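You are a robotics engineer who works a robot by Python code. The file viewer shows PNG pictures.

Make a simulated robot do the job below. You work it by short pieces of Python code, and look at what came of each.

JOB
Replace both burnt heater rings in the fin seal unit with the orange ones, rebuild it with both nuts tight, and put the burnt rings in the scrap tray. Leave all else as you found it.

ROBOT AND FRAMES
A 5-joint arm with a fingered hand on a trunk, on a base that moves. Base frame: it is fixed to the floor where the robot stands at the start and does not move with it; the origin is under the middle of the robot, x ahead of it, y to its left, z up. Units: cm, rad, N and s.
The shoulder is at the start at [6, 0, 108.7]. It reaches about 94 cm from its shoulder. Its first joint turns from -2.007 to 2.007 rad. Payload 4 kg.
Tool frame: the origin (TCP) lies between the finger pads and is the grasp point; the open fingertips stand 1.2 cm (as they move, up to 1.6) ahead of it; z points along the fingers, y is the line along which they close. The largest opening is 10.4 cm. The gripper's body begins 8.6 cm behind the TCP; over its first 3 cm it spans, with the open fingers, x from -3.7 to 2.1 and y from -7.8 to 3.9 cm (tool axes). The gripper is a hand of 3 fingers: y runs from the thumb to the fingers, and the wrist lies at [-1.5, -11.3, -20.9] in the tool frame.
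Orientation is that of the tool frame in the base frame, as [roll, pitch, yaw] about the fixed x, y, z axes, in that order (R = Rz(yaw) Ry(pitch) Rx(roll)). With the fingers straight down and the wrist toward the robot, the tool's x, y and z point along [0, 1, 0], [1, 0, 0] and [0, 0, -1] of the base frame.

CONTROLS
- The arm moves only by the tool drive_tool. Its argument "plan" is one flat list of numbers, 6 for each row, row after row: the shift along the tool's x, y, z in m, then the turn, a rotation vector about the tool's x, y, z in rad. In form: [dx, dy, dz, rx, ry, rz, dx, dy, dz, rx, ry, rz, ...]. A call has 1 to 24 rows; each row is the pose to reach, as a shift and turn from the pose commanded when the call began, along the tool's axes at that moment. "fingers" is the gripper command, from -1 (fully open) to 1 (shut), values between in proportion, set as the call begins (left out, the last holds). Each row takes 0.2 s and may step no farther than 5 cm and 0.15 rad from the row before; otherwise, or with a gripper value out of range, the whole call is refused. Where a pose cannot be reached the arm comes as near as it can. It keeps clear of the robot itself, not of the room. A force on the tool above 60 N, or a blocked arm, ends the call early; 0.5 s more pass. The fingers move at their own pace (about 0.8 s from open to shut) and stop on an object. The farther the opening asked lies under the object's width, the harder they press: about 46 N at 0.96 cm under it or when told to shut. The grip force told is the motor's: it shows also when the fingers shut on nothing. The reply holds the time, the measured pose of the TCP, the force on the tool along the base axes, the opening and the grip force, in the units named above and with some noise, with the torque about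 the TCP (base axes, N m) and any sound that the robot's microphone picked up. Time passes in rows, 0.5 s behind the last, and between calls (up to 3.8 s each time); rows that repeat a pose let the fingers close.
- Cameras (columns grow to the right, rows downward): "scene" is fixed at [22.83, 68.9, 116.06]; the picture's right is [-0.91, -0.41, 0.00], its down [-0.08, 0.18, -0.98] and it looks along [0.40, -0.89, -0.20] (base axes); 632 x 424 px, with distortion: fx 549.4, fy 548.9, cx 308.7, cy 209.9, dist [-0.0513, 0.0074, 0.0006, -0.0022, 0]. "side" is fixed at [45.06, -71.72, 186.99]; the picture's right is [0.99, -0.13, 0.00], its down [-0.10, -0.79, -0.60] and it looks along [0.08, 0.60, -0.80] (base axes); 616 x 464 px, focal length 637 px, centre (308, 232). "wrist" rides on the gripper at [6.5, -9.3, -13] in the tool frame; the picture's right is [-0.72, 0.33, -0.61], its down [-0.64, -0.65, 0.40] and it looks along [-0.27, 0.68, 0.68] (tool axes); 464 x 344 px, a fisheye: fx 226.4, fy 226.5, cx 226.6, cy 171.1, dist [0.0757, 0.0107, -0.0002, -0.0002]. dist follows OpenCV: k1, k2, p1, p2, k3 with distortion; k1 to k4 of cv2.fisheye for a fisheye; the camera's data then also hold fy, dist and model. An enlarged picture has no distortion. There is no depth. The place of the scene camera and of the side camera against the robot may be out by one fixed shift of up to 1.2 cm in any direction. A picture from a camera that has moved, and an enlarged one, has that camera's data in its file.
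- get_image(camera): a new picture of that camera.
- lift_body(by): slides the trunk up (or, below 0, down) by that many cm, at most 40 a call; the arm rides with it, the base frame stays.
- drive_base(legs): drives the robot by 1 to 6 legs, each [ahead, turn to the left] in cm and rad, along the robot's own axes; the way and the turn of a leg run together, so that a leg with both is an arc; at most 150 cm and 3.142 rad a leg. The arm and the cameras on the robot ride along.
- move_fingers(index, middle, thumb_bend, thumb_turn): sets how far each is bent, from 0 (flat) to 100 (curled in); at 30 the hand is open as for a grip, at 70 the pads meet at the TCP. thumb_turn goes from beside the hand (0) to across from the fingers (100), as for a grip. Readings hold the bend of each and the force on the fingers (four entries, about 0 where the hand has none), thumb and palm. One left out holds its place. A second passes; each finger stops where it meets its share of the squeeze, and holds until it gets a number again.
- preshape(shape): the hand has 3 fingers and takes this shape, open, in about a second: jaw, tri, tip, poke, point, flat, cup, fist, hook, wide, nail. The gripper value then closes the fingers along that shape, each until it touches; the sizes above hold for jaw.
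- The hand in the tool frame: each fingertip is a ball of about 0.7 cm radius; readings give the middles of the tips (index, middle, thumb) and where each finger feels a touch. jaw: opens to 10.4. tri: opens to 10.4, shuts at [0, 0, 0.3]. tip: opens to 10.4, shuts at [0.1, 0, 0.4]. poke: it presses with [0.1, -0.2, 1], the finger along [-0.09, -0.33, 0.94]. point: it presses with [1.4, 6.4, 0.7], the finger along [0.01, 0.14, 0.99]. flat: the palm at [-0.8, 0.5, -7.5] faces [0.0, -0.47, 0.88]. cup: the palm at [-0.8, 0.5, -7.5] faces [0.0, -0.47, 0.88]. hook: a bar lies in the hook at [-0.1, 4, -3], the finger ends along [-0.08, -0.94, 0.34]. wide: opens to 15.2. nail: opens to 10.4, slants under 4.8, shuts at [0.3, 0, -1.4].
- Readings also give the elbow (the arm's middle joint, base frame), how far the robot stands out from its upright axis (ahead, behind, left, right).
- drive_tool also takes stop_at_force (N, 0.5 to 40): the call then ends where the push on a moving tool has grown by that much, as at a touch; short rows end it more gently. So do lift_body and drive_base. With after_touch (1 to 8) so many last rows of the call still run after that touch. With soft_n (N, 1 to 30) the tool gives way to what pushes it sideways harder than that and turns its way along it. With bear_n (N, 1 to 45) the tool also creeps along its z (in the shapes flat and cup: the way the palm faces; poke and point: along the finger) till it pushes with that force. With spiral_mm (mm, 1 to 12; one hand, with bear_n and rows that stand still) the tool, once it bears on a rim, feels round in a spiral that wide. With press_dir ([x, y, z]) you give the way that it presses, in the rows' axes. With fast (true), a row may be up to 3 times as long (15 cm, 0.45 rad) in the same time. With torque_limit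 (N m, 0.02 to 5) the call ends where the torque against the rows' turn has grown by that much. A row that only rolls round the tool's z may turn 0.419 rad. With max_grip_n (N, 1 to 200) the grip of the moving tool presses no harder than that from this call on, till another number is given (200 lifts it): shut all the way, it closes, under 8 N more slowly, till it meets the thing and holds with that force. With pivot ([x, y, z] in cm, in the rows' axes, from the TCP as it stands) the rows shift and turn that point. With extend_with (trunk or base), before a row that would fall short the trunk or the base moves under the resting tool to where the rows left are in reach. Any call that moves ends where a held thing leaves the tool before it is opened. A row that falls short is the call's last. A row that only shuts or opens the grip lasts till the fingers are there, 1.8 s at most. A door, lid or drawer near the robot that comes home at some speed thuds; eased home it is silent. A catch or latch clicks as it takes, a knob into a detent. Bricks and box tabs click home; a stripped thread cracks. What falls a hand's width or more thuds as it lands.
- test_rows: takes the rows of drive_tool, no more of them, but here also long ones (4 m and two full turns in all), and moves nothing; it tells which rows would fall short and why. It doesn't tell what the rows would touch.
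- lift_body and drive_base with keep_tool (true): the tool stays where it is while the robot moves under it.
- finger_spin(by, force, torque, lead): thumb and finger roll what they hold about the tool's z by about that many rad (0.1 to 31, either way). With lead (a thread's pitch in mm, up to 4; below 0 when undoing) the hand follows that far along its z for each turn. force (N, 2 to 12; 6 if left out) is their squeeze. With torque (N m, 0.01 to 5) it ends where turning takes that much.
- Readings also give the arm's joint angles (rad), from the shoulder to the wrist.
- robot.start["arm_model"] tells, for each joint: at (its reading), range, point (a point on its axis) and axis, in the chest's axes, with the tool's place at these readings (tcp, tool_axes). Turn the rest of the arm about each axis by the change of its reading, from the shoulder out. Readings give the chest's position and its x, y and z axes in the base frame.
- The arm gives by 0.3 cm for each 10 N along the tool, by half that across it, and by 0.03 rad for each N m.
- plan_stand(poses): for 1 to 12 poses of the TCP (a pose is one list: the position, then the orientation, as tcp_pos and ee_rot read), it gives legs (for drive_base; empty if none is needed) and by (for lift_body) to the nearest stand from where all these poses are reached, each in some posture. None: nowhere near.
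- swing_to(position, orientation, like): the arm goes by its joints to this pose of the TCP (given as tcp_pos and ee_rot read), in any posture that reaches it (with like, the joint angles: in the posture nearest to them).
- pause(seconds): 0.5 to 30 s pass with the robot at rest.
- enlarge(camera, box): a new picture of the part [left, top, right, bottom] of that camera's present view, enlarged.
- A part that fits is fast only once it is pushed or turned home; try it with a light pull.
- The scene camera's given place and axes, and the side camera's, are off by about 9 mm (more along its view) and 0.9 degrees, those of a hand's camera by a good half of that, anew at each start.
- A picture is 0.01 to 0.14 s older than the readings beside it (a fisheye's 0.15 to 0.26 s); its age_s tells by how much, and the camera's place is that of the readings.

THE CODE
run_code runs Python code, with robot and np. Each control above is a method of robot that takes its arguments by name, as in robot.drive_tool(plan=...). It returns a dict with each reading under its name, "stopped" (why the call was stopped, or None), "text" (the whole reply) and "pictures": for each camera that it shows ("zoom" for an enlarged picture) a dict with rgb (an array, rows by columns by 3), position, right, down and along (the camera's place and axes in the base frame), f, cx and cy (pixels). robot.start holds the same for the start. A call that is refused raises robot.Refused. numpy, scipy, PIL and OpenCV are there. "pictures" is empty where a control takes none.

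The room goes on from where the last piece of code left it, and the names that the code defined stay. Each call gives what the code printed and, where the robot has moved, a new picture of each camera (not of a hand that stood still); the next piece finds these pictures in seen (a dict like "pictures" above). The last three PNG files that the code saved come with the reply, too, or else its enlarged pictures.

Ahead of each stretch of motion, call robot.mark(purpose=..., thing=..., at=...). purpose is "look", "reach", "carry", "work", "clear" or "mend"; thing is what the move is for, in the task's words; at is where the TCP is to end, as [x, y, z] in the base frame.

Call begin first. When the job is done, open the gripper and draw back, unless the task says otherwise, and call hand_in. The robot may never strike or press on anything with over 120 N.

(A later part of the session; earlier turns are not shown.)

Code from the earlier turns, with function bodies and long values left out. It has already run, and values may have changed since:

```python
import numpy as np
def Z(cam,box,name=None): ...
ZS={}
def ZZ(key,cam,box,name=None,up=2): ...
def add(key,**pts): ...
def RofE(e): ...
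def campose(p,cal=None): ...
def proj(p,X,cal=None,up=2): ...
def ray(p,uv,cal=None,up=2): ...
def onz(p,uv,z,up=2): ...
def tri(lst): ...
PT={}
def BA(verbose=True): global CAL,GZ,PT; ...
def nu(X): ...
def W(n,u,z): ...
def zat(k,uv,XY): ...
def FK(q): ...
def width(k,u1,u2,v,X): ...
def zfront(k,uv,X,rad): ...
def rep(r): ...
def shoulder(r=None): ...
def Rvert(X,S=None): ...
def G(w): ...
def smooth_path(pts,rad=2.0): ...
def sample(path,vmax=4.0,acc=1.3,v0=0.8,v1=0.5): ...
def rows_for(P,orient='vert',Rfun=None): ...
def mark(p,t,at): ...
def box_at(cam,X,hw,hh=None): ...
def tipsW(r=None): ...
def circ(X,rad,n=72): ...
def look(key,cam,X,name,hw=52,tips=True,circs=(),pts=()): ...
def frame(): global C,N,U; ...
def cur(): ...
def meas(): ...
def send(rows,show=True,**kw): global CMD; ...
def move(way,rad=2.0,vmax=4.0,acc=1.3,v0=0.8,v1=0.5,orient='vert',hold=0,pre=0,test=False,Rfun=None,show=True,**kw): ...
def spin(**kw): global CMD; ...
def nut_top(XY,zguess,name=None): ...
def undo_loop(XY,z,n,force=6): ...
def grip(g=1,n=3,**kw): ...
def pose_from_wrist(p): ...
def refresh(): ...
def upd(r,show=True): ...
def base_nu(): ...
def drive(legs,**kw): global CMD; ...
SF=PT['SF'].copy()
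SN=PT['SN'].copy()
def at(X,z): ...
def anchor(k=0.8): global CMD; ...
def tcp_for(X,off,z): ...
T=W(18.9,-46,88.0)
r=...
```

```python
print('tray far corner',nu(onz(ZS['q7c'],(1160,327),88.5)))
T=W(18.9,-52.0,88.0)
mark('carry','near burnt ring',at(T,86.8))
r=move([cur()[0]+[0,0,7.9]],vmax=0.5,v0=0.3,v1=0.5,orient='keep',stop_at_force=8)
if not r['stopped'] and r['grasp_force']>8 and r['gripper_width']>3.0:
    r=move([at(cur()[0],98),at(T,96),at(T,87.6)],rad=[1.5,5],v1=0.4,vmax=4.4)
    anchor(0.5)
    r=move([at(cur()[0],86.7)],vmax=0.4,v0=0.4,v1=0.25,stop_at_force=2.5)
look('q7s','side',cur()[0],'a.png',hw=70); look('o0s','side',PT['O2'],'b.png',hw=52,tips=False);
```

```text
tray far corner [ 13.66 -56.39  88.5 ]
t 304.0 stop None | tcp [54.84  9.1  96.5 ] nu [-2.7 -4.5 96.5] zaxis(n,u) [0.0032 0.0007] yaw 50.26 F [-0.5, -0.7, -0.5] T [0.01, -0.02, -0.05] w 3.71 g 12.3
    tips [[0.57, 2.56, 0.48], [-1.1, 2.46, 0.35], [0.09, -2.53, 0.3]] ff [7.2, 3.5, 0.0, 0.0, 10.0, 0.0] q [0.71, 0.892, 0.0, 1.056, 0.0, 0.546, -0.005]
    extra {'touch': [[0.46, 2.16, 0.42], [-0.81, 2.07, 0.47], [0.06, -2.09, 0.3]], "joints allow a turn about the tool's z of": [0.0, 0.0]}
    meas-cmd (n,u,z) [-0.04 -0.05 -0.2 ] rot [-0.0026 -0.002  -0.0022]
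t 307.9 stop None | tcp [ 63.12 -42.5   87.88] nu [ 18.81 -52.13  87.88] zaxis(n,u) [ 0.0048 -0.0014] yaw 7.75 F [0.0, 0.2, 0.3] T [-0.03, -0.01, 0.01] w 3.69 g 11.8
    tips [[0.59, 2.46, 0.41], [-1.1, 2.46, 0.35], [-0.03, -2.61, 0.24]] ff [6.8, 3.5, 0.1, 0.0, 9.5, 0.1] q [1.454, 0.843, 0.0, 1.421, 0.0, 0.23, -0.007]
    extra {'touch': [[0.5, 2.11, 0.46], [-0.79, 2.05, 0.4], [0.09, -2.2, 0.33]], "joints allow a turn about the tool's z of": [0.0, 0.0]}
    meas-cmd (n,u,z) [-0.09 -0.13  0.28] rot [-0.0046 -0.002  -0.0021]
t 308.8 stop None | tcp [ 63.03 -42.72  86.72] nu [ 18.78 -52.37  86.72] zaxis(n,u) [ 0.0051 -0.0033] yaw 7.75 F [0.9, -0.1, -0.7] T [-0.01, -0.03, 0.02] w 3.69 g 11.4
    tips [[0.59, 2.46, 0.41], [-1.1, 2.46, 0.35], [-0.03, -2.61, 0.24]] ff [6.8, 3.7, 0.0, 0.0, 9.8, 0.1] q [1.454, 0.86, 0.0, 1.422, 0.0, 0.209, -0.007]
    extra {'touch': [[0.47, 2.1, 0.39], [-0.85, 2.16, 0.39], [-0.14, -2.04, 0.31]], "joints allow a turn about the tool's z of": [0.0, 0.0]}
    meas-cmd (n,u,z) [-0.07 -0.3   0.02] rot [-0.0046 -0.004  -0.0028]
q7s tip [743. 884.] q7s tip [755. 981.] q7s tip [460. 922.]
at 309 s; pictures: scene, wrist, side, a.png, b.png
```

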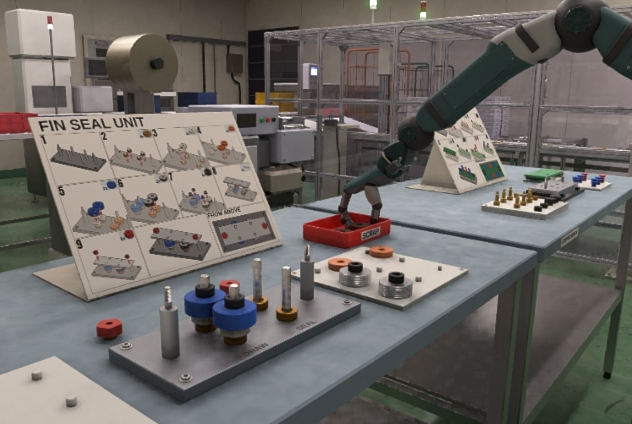

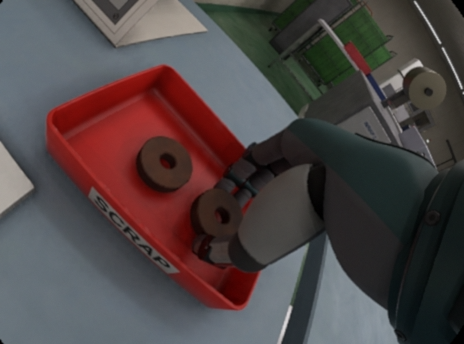

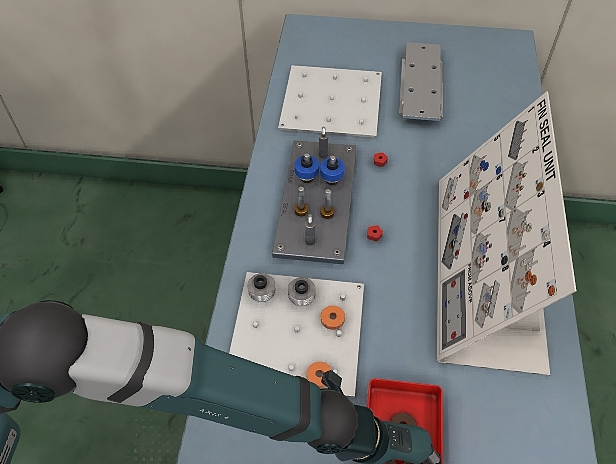

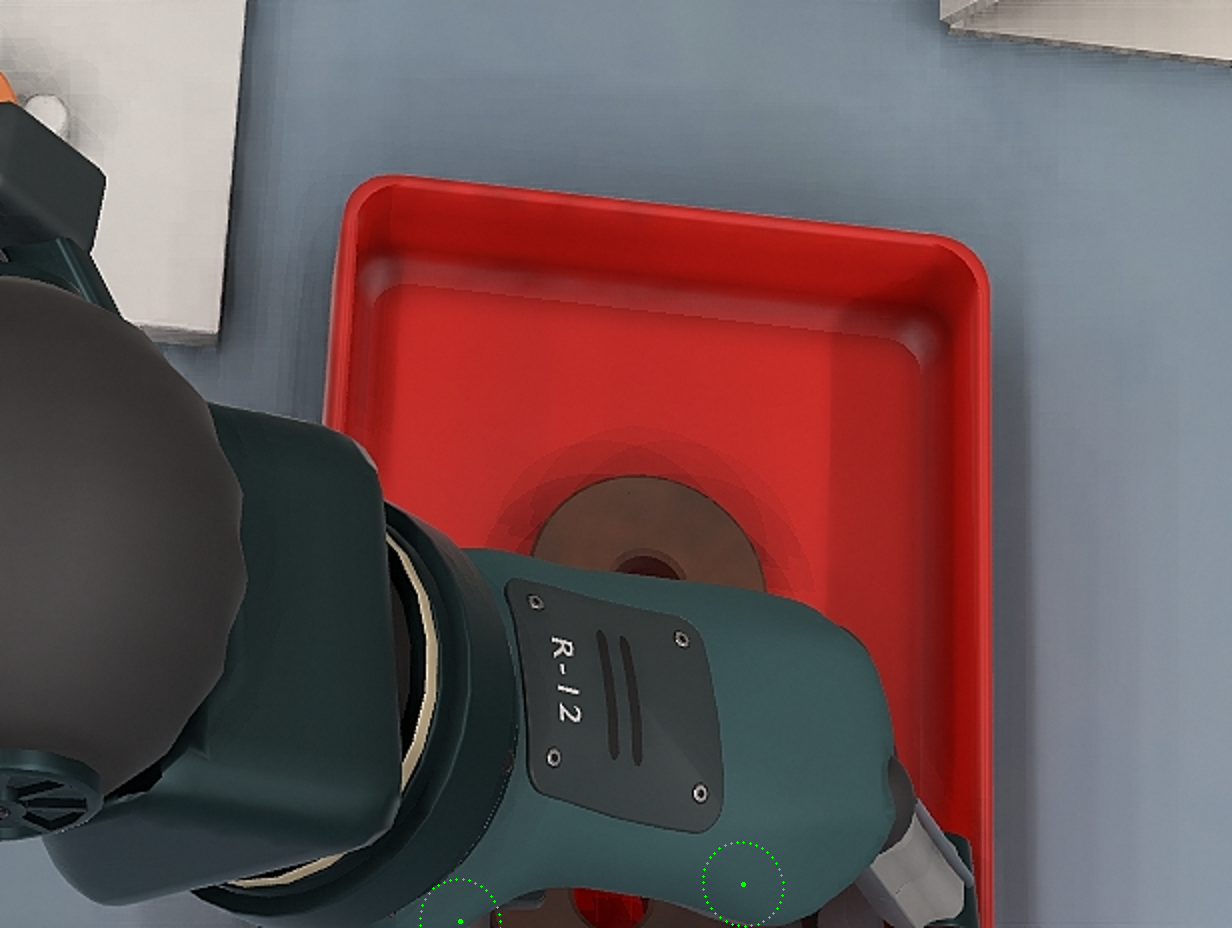

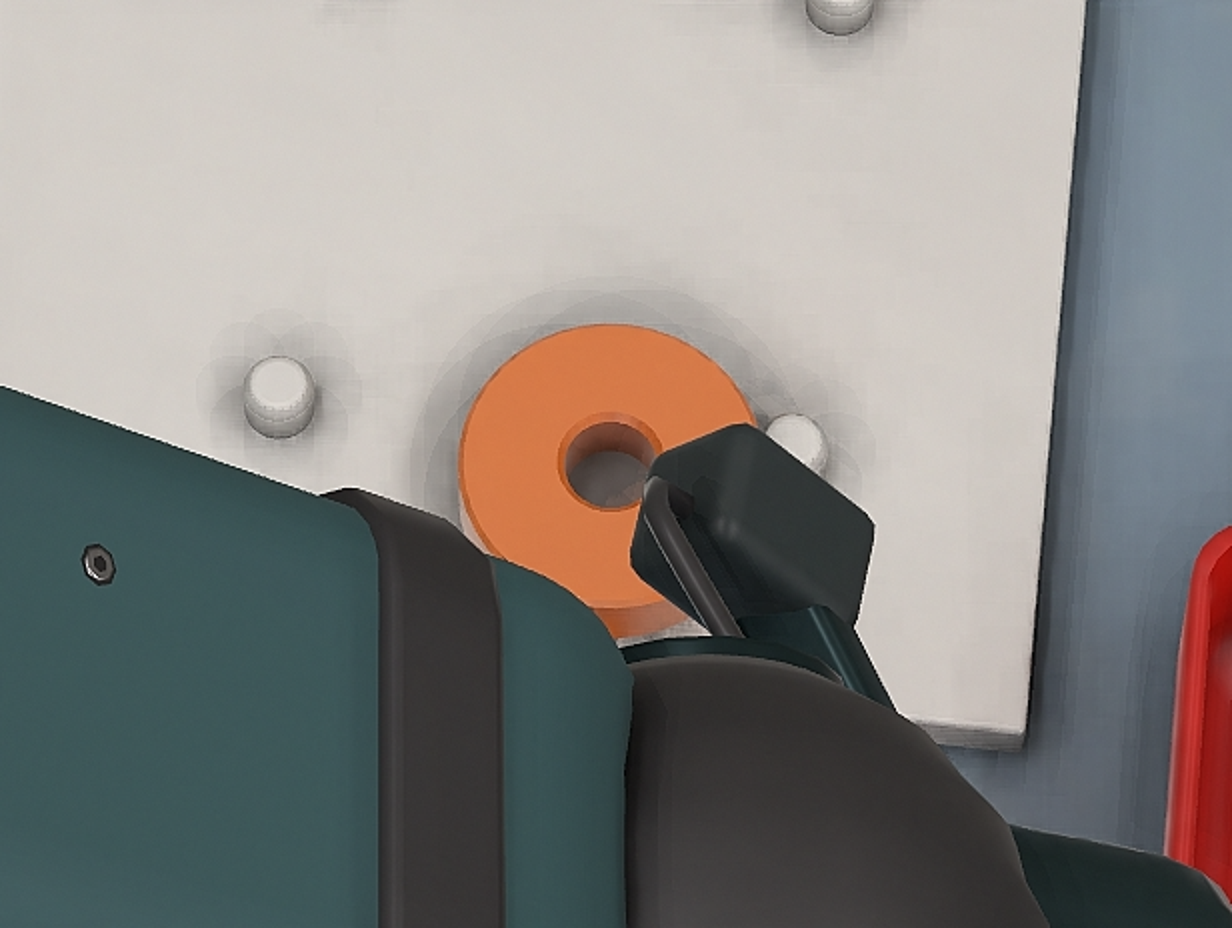

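```python
O2=onz(ZS['o0s'],(611,461),GZ['ring']); print(nu(O2),nu(PT['O2']),nu(PT['R02']))
mark('clear','near burnt ring',cur()[0]+[0,0,6])
r=grip(G(5.4),1)
yv=Rvert(O2)[:,1]; xv=Rvert(O2)[:,0]
T=at(O2-0.3*yv+0.05*xv,87.9)
mark('reach','orange ring',T)
anchor(0.6)
r=move([at(cur()[0],93),at(T,93),T],rad=[2.5,3],v1=0.3,vmax=3.5)
look('o1s','side',O2,'a.png'); look('o1c','scene',O2,'b.png',hw=40);
```

```text
[  4.92 -39.27  87.02] [  4.92 -39.29  87.02] [  7.45 -38.43  86.57]
t 309.9 stop None | tcp [ 63.03 -42.73  86.71] nu [ 18.79 -52.38  86.71] zaxis(n,u) [ 0.0051 -0.0033] yaw 7.75 F [-1.2, 0.3, 0.2] T [-0.02, -0.01, 0.03] w 5.32 g 0.2
    tips [[0.73, 3.33, 0.36], [-1.09, 3.38, 0.41], [0.02, -3.5, 0.32]] ff [0.0, 0.0, 0.0, 0.0, 0.1, 0.1] q [1.454, 0.862, 0.0, 1.421, 0.0, 0.209, -0.007]
    extra {'mean force': [0.5, -0.17, -0.21], "joints allow a turn about the tool's z of": [0.0, 0.0]}
    meas-cmd (n,u,z) [-0.07 -0.31  0.01] rot [-0.0046 -0.004  -0.0028]
t 312.4 stop None | tcp [ 52.87 -26.45  87.61] nu [  4.72 -39.33  87.61] zaxis(n,u) [0.0015 0.0006] yaw 21.90 F [0.4, 0.8, 0.4] T [0.0, 0.02, 0.0] w 5.35 g 0.0
    tips [[0.73, 3.33, 0.36], [-1.09, 3.38, 0.41], [0.02, -3.5, 0.32]] ff [0.0, 0.1, 0.0, 0.0, 0.1, 0.0] q [1.203, 0.618, 0.0, 1.864, 0.0, 0.014, -0.002]
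    extra {"joints allow a turn about the tool's z of": [0.0, 0.0]}
    meas-cmd (n,u,z) [ 0.1   0.01 -0.29] rot [-0.0016 -0.      0.0005]
o1s tip [807. 360.] o1s tip [847. 475.] o1s tip [357. 520.] 
o1c tip [355. 395.] o1c tip [383. 360.] o1c tip [932. 431.]
at 312 s; pictures: scene, wrist, side, a.png, b.png
```

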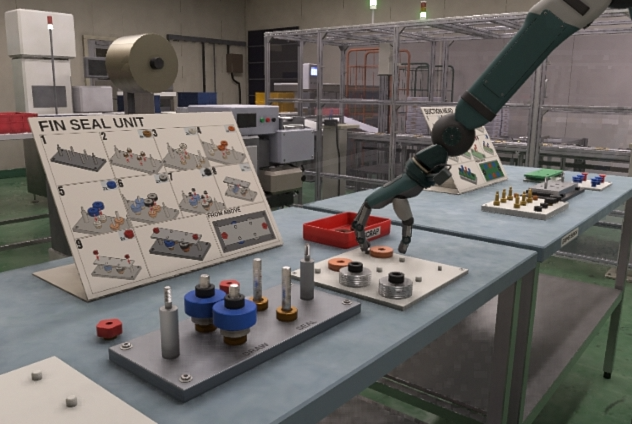

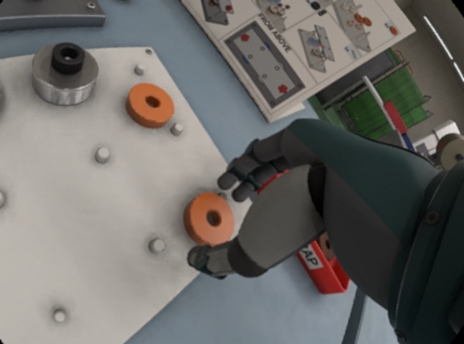

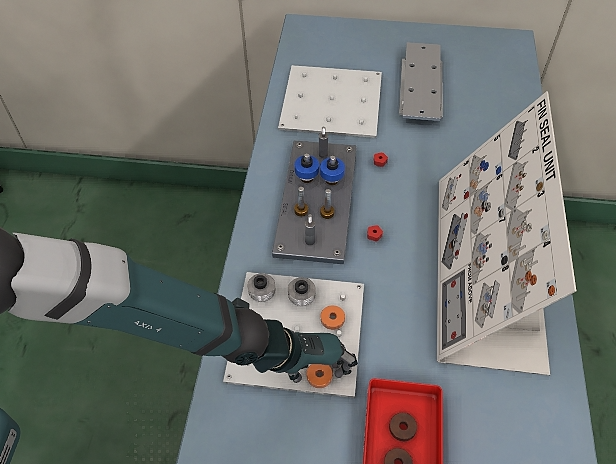

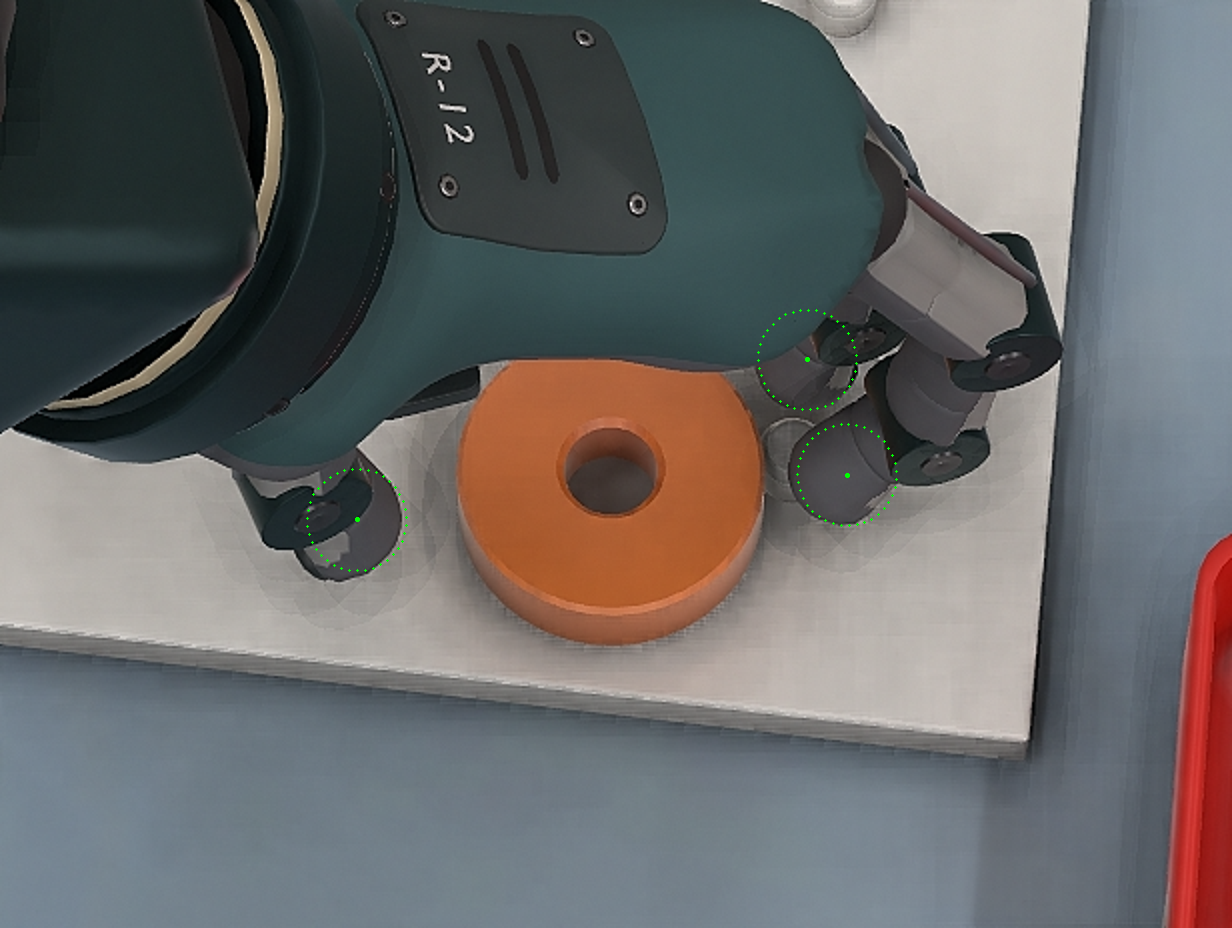

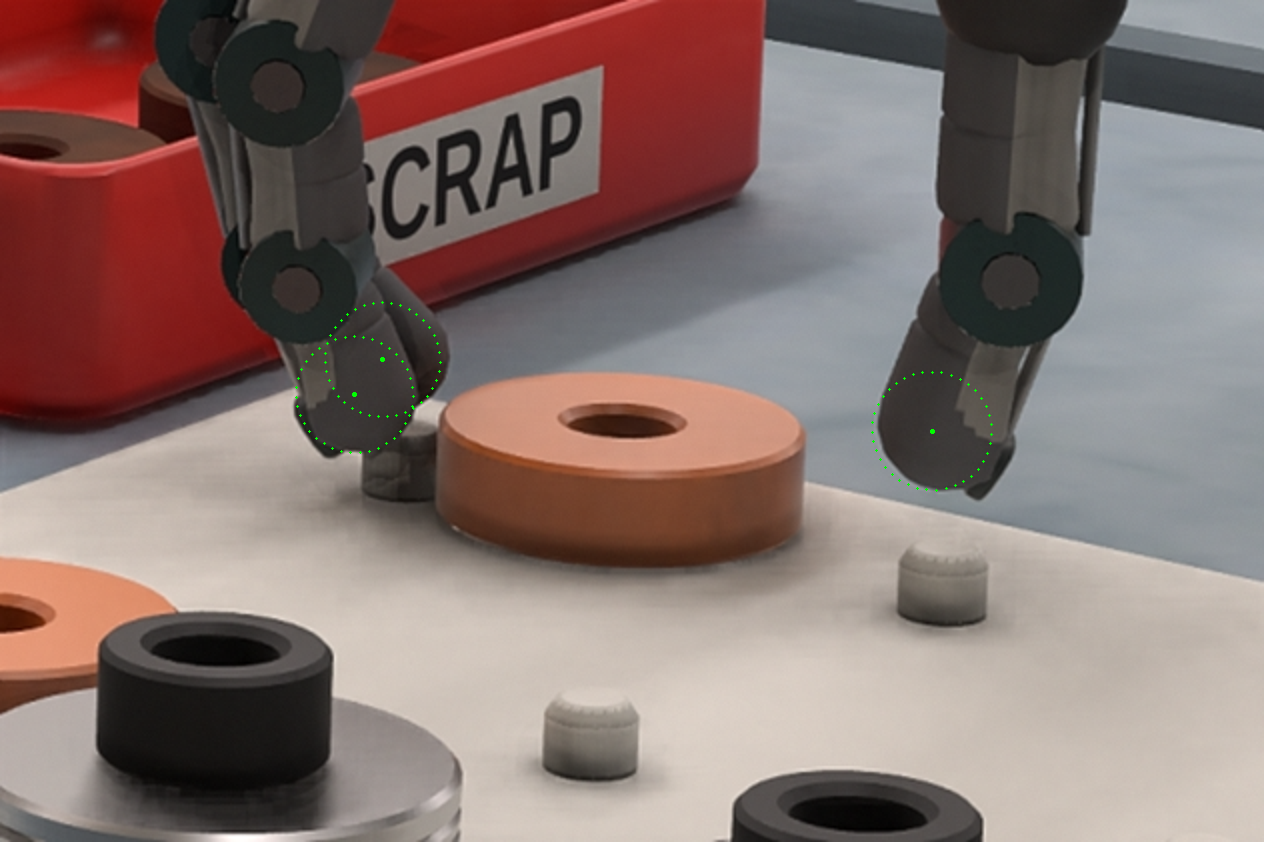

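```python
p=cur()[0]; dz=np.array([0,0,1.0])
mark('reach','orange ring',at(p-2.2*yv,87.05))
r=move([p-1.8*yv,p-2.5*yv-0.15*dz,p-2.15*yv-0.56*dz],rad=[0.3,0.15],vmax=0.45,v0=0.35,v1=0.25,stop_at_force=4)
look('o2s','side',O2-2*yv,'a.png'); look('o2c','scene',O2-2*yv,'b.png',hw=40);
```

```text
t 314.2 stop None | tcp [ 50.81 -26.45  87.14] nu [  2.73 -39.87  87.14] zaxis(n,u) [0.0015 0.0006] yaw 22.02 F [-0.4, -0.2, 0.3] T [-0.05, -0.01, -0.01] w 5.36 g 0.0
    tips [[0.73, 3.33, 0.36], [-1.09, 3.38, 0.41], [0.02, -3.5, 0.32]] ff [0.1, 0.1, 0.0, 0.0, 0.0, 0.0] q [1.199, 0.583, 0.0, 1.943, 0.0, -0.03, 0.002]
    extra {"joints allow a turn about the tool's z of": [0.0, 0.0]}
    meas-cmd (n,u,z) [ 0.1   0.27 -0.2 ] rot [-0.0016  0.     -0.0014]
o2s tip [807. 358.] o2s tip [845. 473.] o2s tip [356. 519.] 
o2c tip [361. 438.] o2c tip [386. 402.] o2c tip [945. 475.]
at 314 s; pictures: scene, wrist, side, a.png, b.png
```

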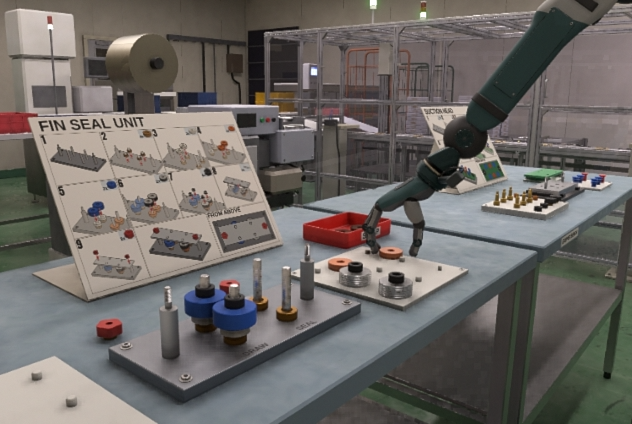

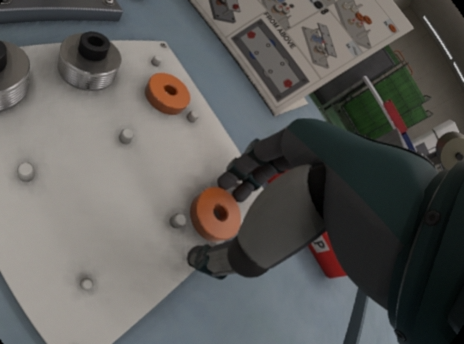

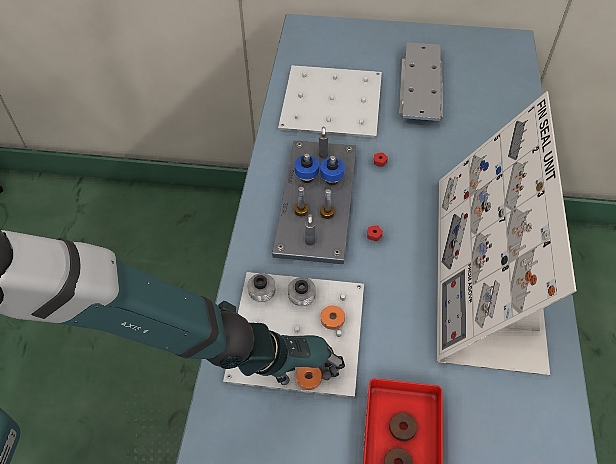

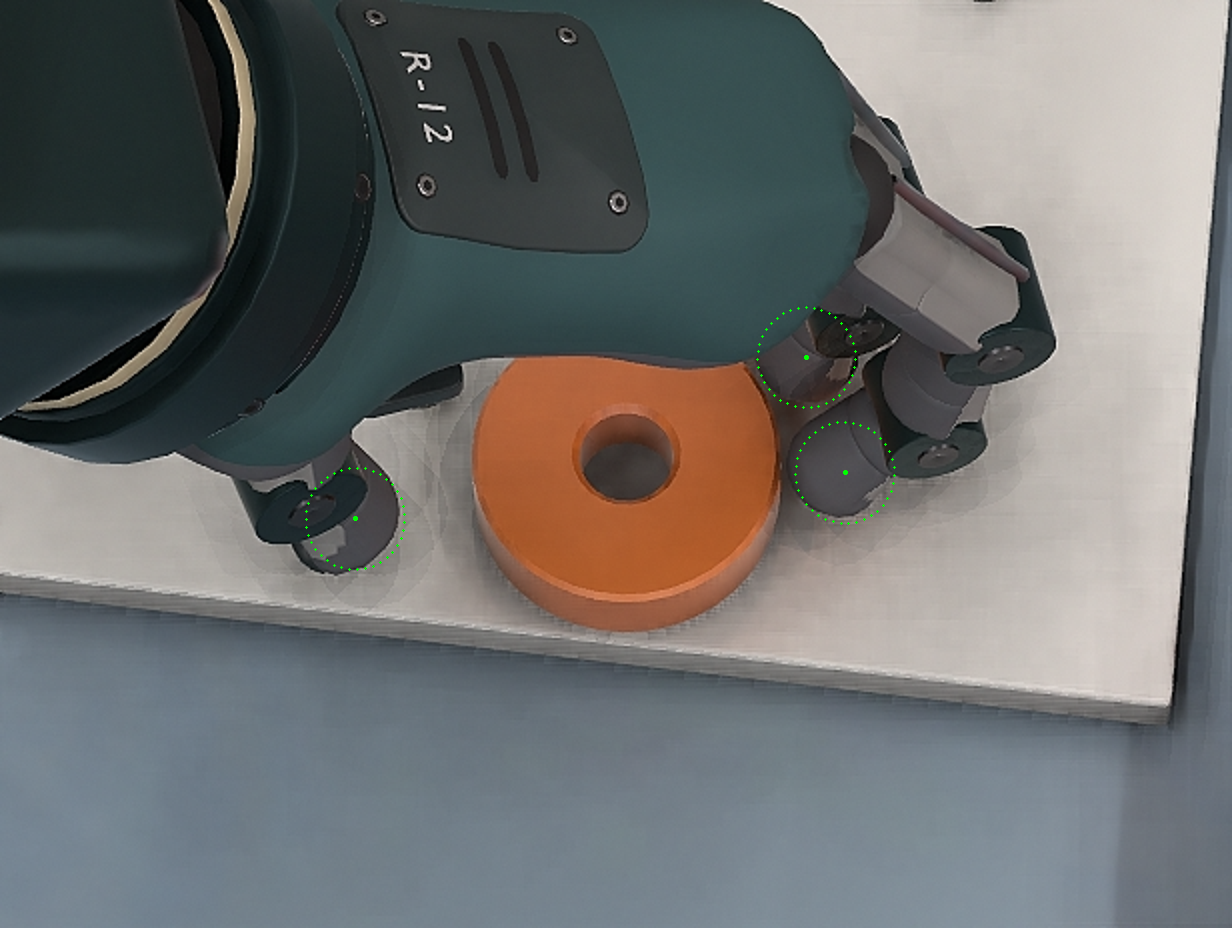

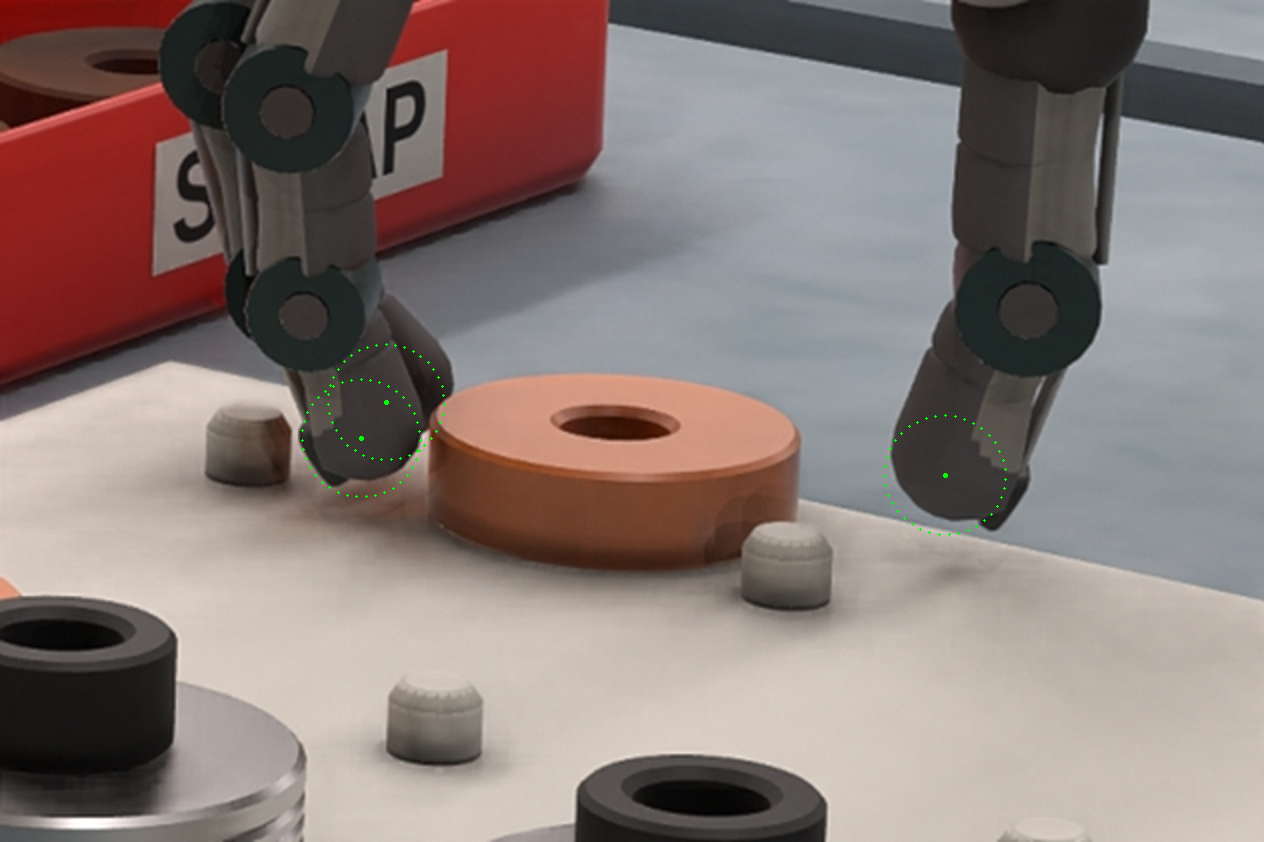

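```python
r=move([cur()[0]-0.38*dz+0.15*yv],vmax=0.2,v0=0.2,v1=0.2,stop_at_force=2.5)
r=grip(1,2,max_grip_n=12)
look('o3s','side',O2-2*yv,'a.png'); look('o3c','scene',O2-2*yv,'b.png',hw=40);
```

```text
t 315.5 stop stopped in row 3: the force on the tool changed by as much as was asked; the commanded pose now lies on the row's line, as far along as the tool got | tcp [ 50.81 -26.48  86.92] nu [  2.74 -39.9   86.92] zaxis(n,u) [0.0017 0.0028] yaw 22.02 F [0.4, -0.6, 1.3] T [0.04, -0.07, -0.02] w 5.37 g 0.1
    tips [[0.59, 3.39, 0.41], [-1.09, 3.38, 0.41], [0.02, -3.5, 0.32]] ff [0.6, 0.5, 0.0, 0.0, 0.0, 0.1] q [1.199, 0.592, 0.0, 1.939, 0.0, -0.037, 0.002]
    extra {'touch': [[0.86, 3.58, 1.25], [-0.76, 3.28, 1.22], None], "joints allow a turn about the tool's z of": [0.0, 0.0], 'stopped in row 3': "the force on the tool changed by as much as was asked; the commanded pose now lies on the row's line, as far along as the tool got"}
t 316.6 stop None | tcp [ 50.81 -26.48  86.95] nu [  2.74 -39.9   86.95] zaxis(n,u) [0.0017 0.0028] yaw 22.02 F [-1.3, -0.6, 0.8] T [-0.04, 0.01, 0.02] w 3.71 g 11.9
    tips [[0.63, 2.54, 0.35], [-1.11, 2.51, 0.36], [0.06, -2.85, 0.3]] ff [3.1, 1.4, 0.0, 0.0, 4.5, 0.0] q [1.199, 0.592, 0.0, 1.939, 0.0, -0.037, 0.002]
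    extra {'mean force': [0.51, 0.21, 1.21], 'touch': [[0.46, 2.13, 0.6], [-1.04, 1.91, 0.33], [0.05, -2.4, 0.47]], "joints allow a turn about the tool's z of": [0.0, 0.0]}
    meas-cmd (n,u,z) [0.   0.   0.03] rot [0. 0. 0.]
o3s tip [756. 385.] o3s tip [787. 495.] o3s tip [400. 512.] 
o3c tip [428. 456.] o3c tip [458. 419.] o3c tip [889. 484.]
at 317 s; pictures: scene, wrist, side, a.png, b.png
```

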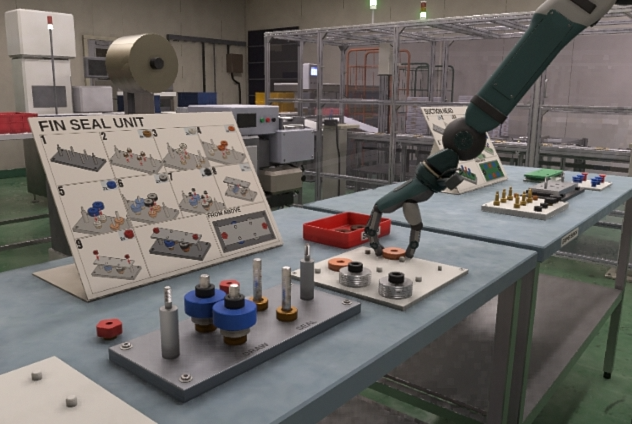

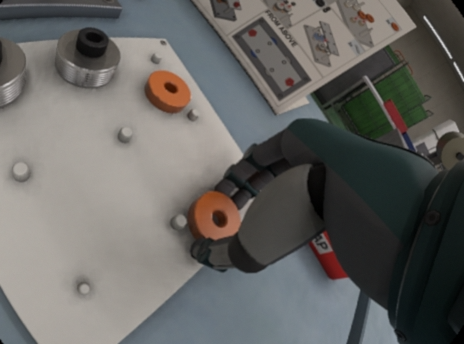

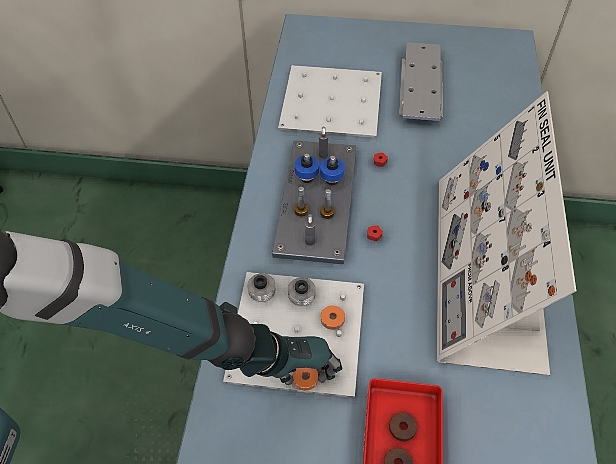

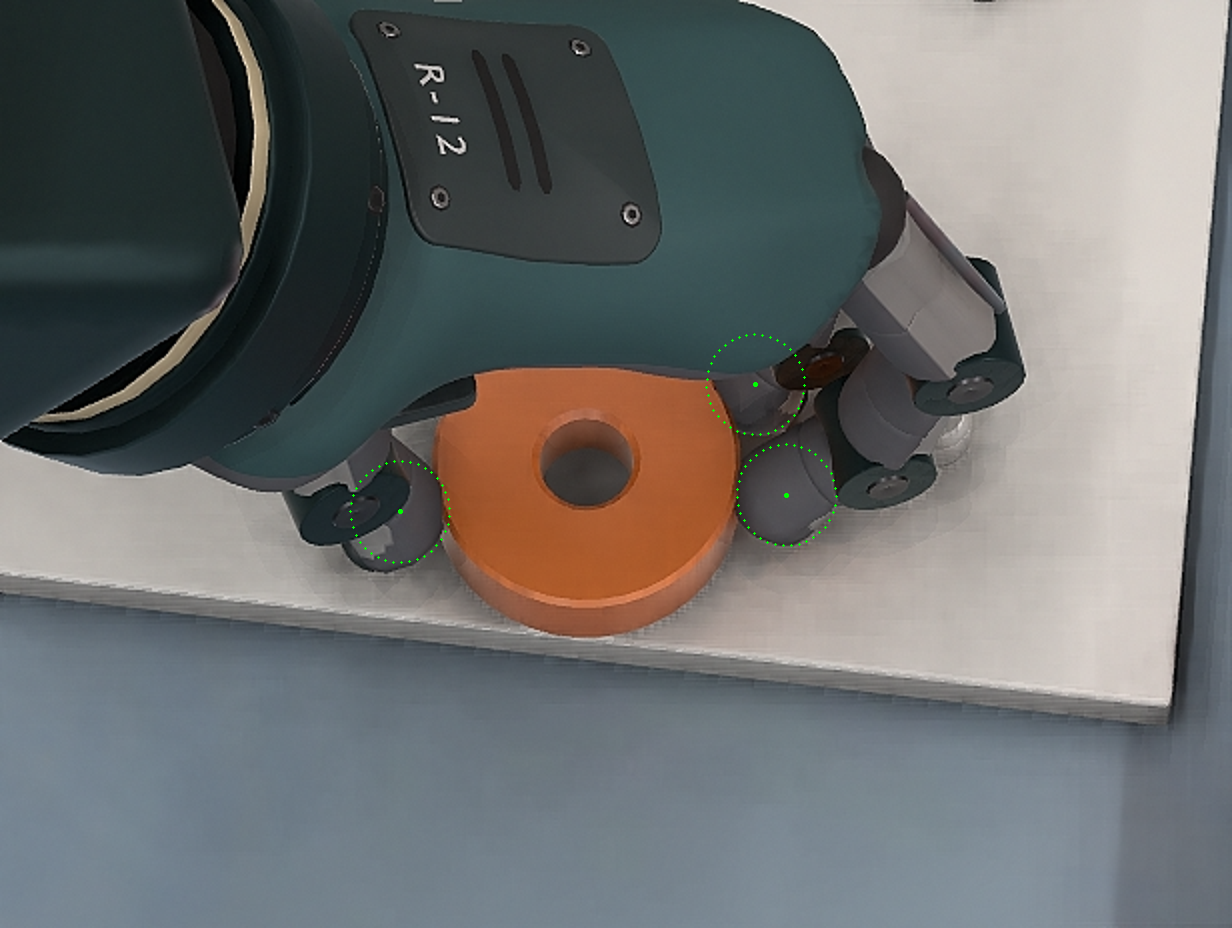

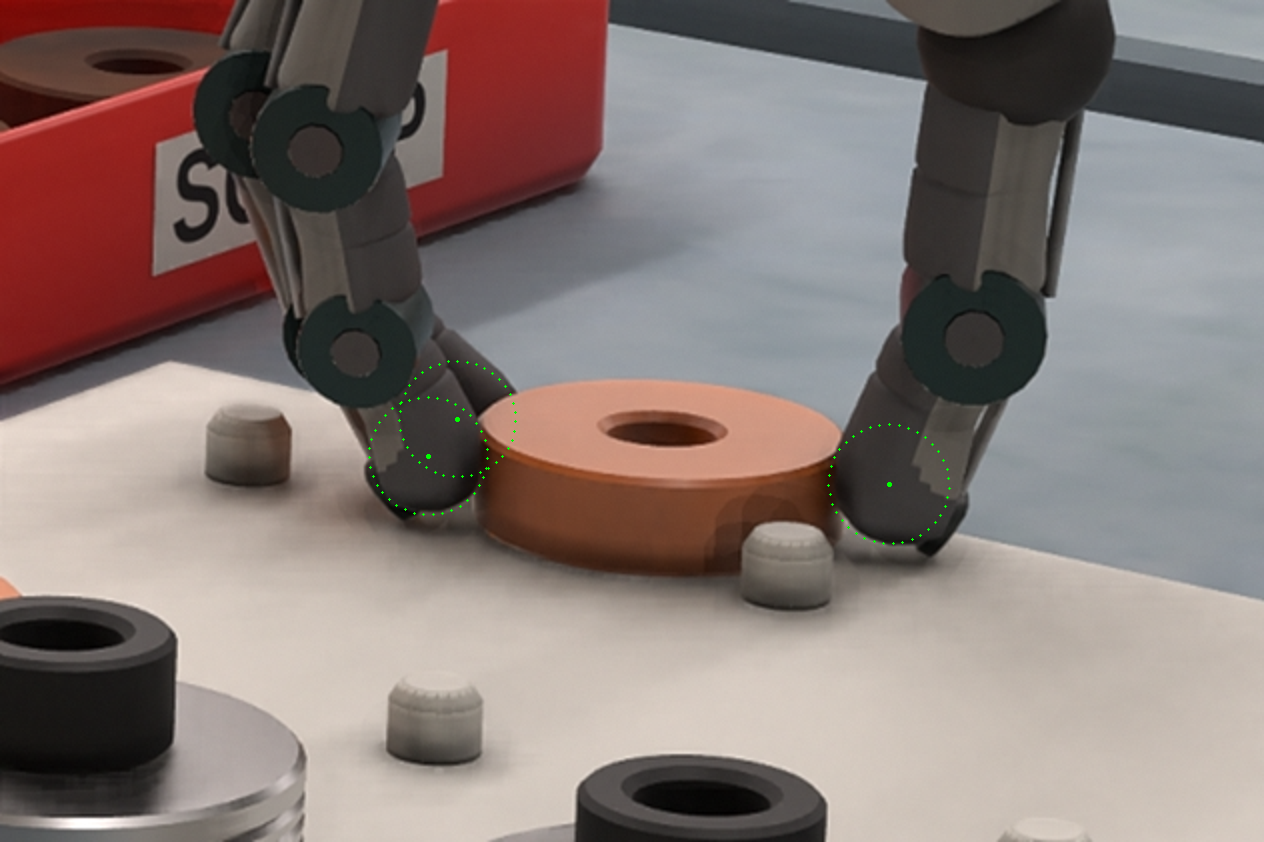

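```python
X,e=tri([('o3s',(587,459)),('o3c',(662,428))]); p,Rm=meas(); off=Rm.T@(X-p); print(off,e)
T=tcp_for(SN,off,95.4)
mark('carry','orange ring',at(T,88.95))
r=move([at(cur()[0],97.5),at(T,98),T],rad=[6,2.2],v0=0.3,v1=0.3,acc=0.9)
def insp(X,ztop,rad,hw=44):
    look('is','side',at(X,ztop-0.5),'a.png',circs=[(at(X,ztop),rad),(at(X,ztop),0.8)],tips=False); look('ic','scene',at(X,ztop-1.2),'b.png',hw=hw,circs=[(at(X,ztop),rad),(at(X,ztop),0.8)],tips=False)
insp(SN,95.45,2.2)
```

```text
[-0.0303199  -0.12955149 -0.08961866] [array([ 0., -0.]), array([0.1, 0. ])]
t 320.3 stop None | tcp [55.02  9.38 95.3 ] nu [-2.59 -4.18 95.3 ] zaxis(n,u) [ 0.0001 -0.0061] yaw 50.21 F [0.3, 0.1, -0.6] T [0.01, 0.0, 0.0] w 3.61 g 10.1
    tips [[0.54, 2.43, 0.37], [-1.08, 2.34, 0.47], [0.06, -2.6, 0.26]] ff [6.0, 3.7, 0.0, 0.0, 9.0, 0.1] q [0.709, 0.922, 0.0, 1.038, 0.0, 0.539, -0.002]
    extra {'touch': [[0.42, 2.05, 0.38], [-0.97, 2.02, 0.37], [-0.07, -2.14, 0.25]], "joints allow a turn about the tool's z of": [0.0, 0.0]}
    meas-cmd (n,u,z) [ 0.    0.15 -0.1 ] rot [ 0.0046 -0.004  -0.0008]
at 320 s; pictures: scene, wrist, side, a.png, b.png
```

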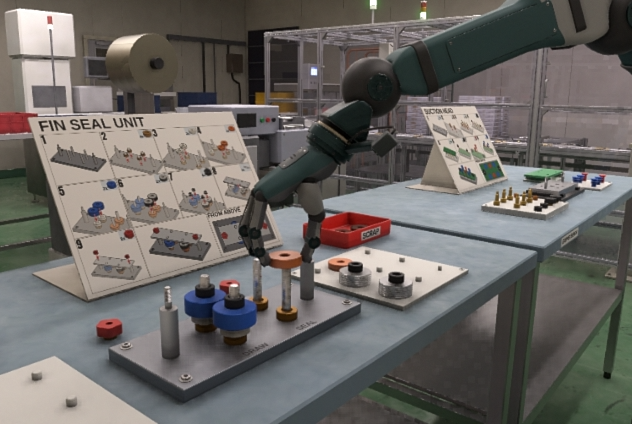

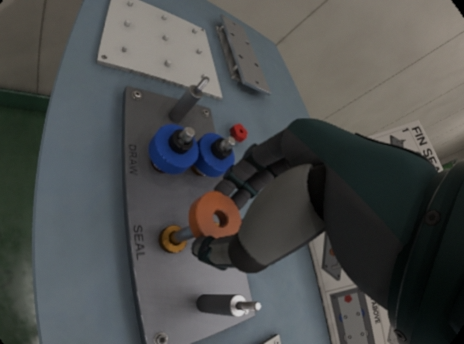

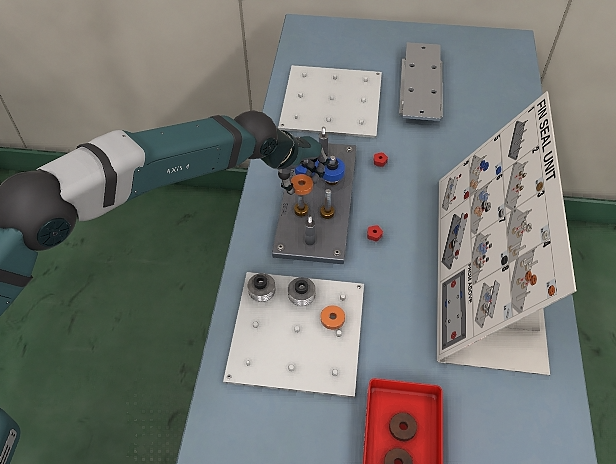

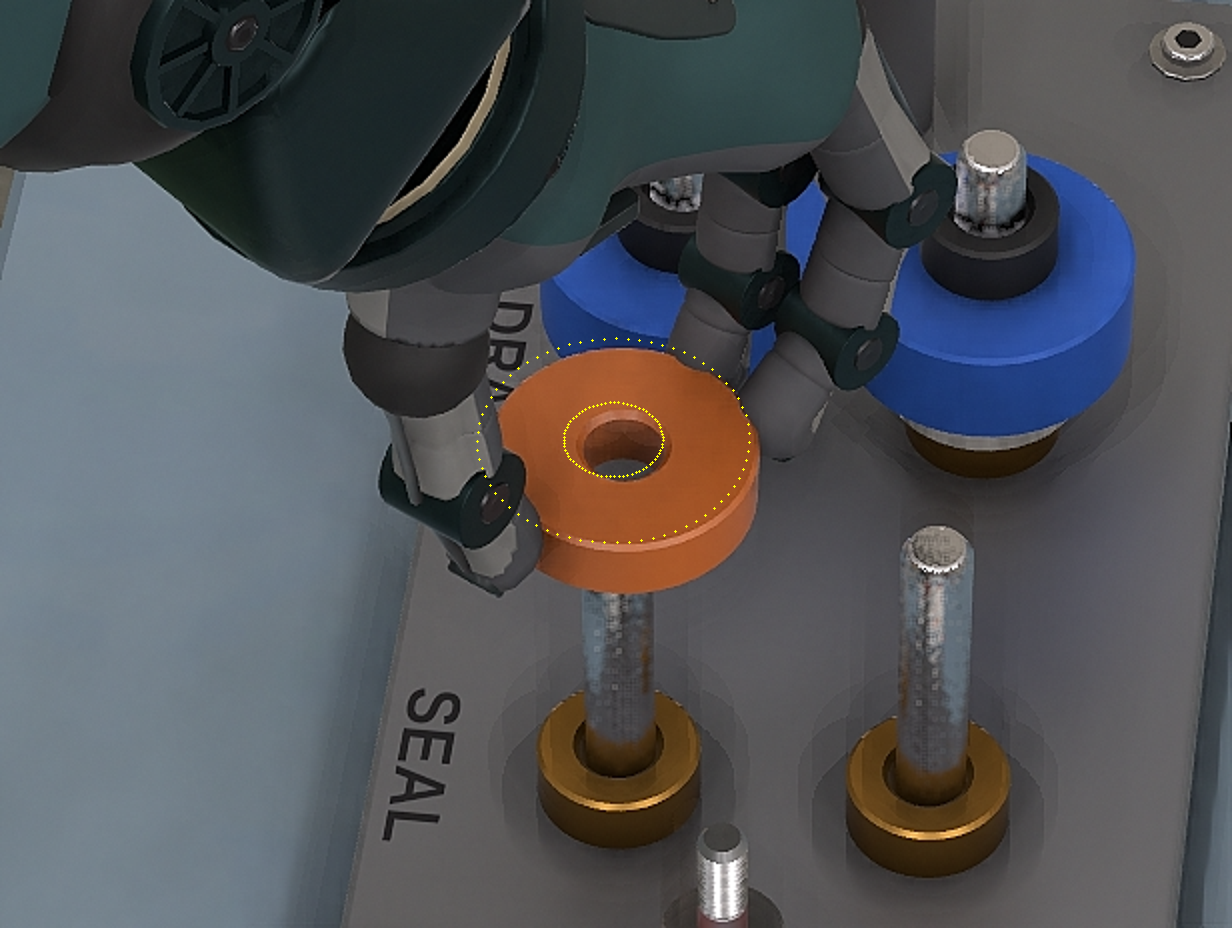

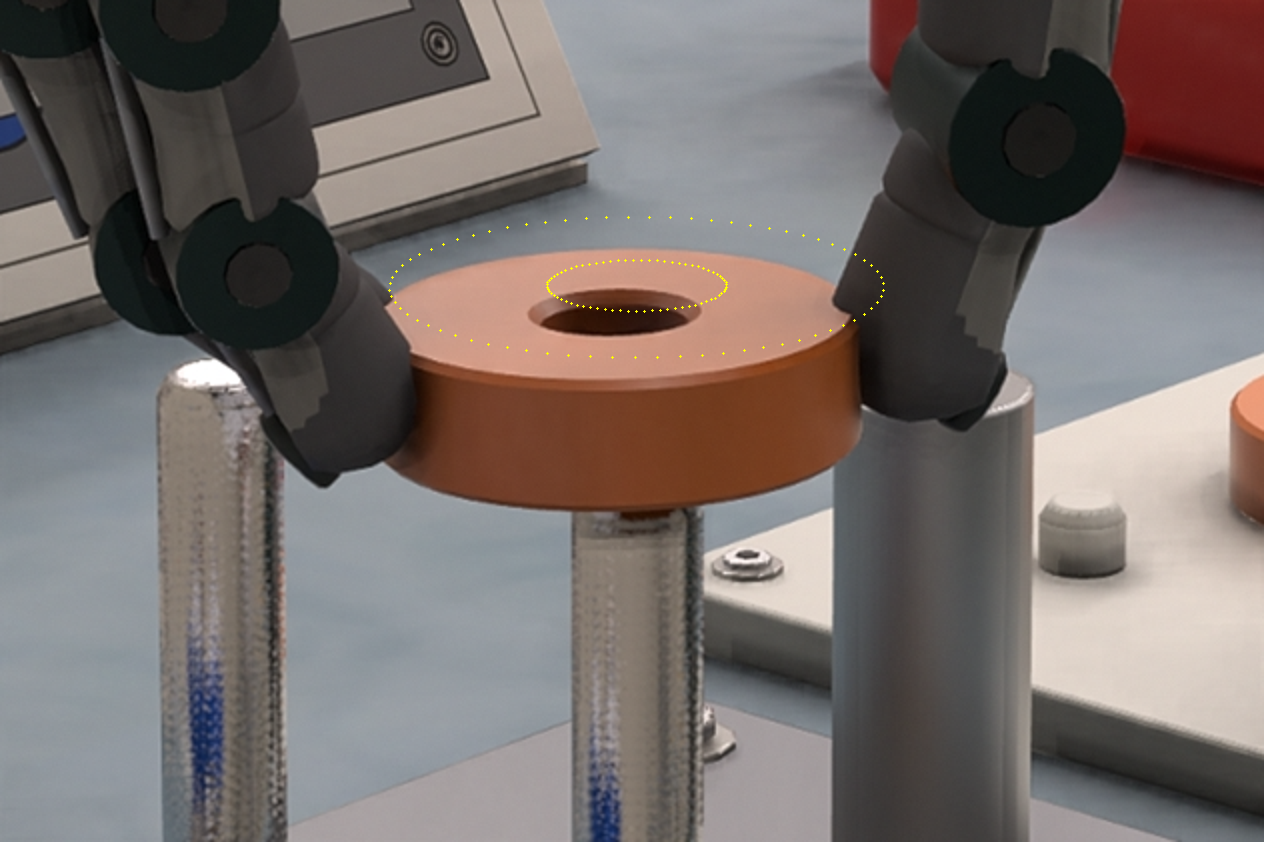

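```python
X,e=tri([('is',(624,447)),('ic',(614,313))]); print(nu(X),nu(SN),e)
d=at(SN-X,0); p=cur()[0]
r=move([p+d-0.2*dz,p+d-(X[2]-88.98+0.35)*dz],rad=0.1,vmax=0.5,acc=0.08,v0=0.2,v1=0.2,orient='keep',stop_at_force=5)
insp(SN,88.98,2.2)
```

```text
[-2.5  -4.34 95.18] [-2.66 -4.45 93.54] [array([ 0.6, -0.5]), array([1.3, 0.5])]
t 324.3 stop stopped in row 16: the force on the tool changed by as much as was asked; the commanded pose now lies on the row's line, as far along as the tool got | tcp [55.03  9.04 88.88] nu [-2.5  -4.51 88.88] zaxis(n,u) [ 0.002  -0.0038] yaw 50.09 F [-0.9, 1.9, 1.0] T [0.04, -0.01, 0.01] w 3.64 g 11.7
    tips [[0.56, 2.39, 0.42], [-1.08, 2.34, 0.47], [0.06, -2.6, 0.26]] ff [6.7, 4.4, 0.1, 0.0, 11.2, 0.0] q [0.71, 1.0, 0.0, 1.079, 0.0, 0.422, -0.002]
    extra {'touch': [[0.49, 1.93, 0.39], [-1.04, 1.92, 0.4], [-0.07, -2.12, 0.34]], "joints allow a turn about the tool's z of": [0.0, 0.0], 'stopped in row 16': "the force on the tool changed by as much as was asked; the commanded pose now lies on the row's line, as far along as the tool got"}
at 324 s; pictures: scene, wrist, side, a.png, b.png
```

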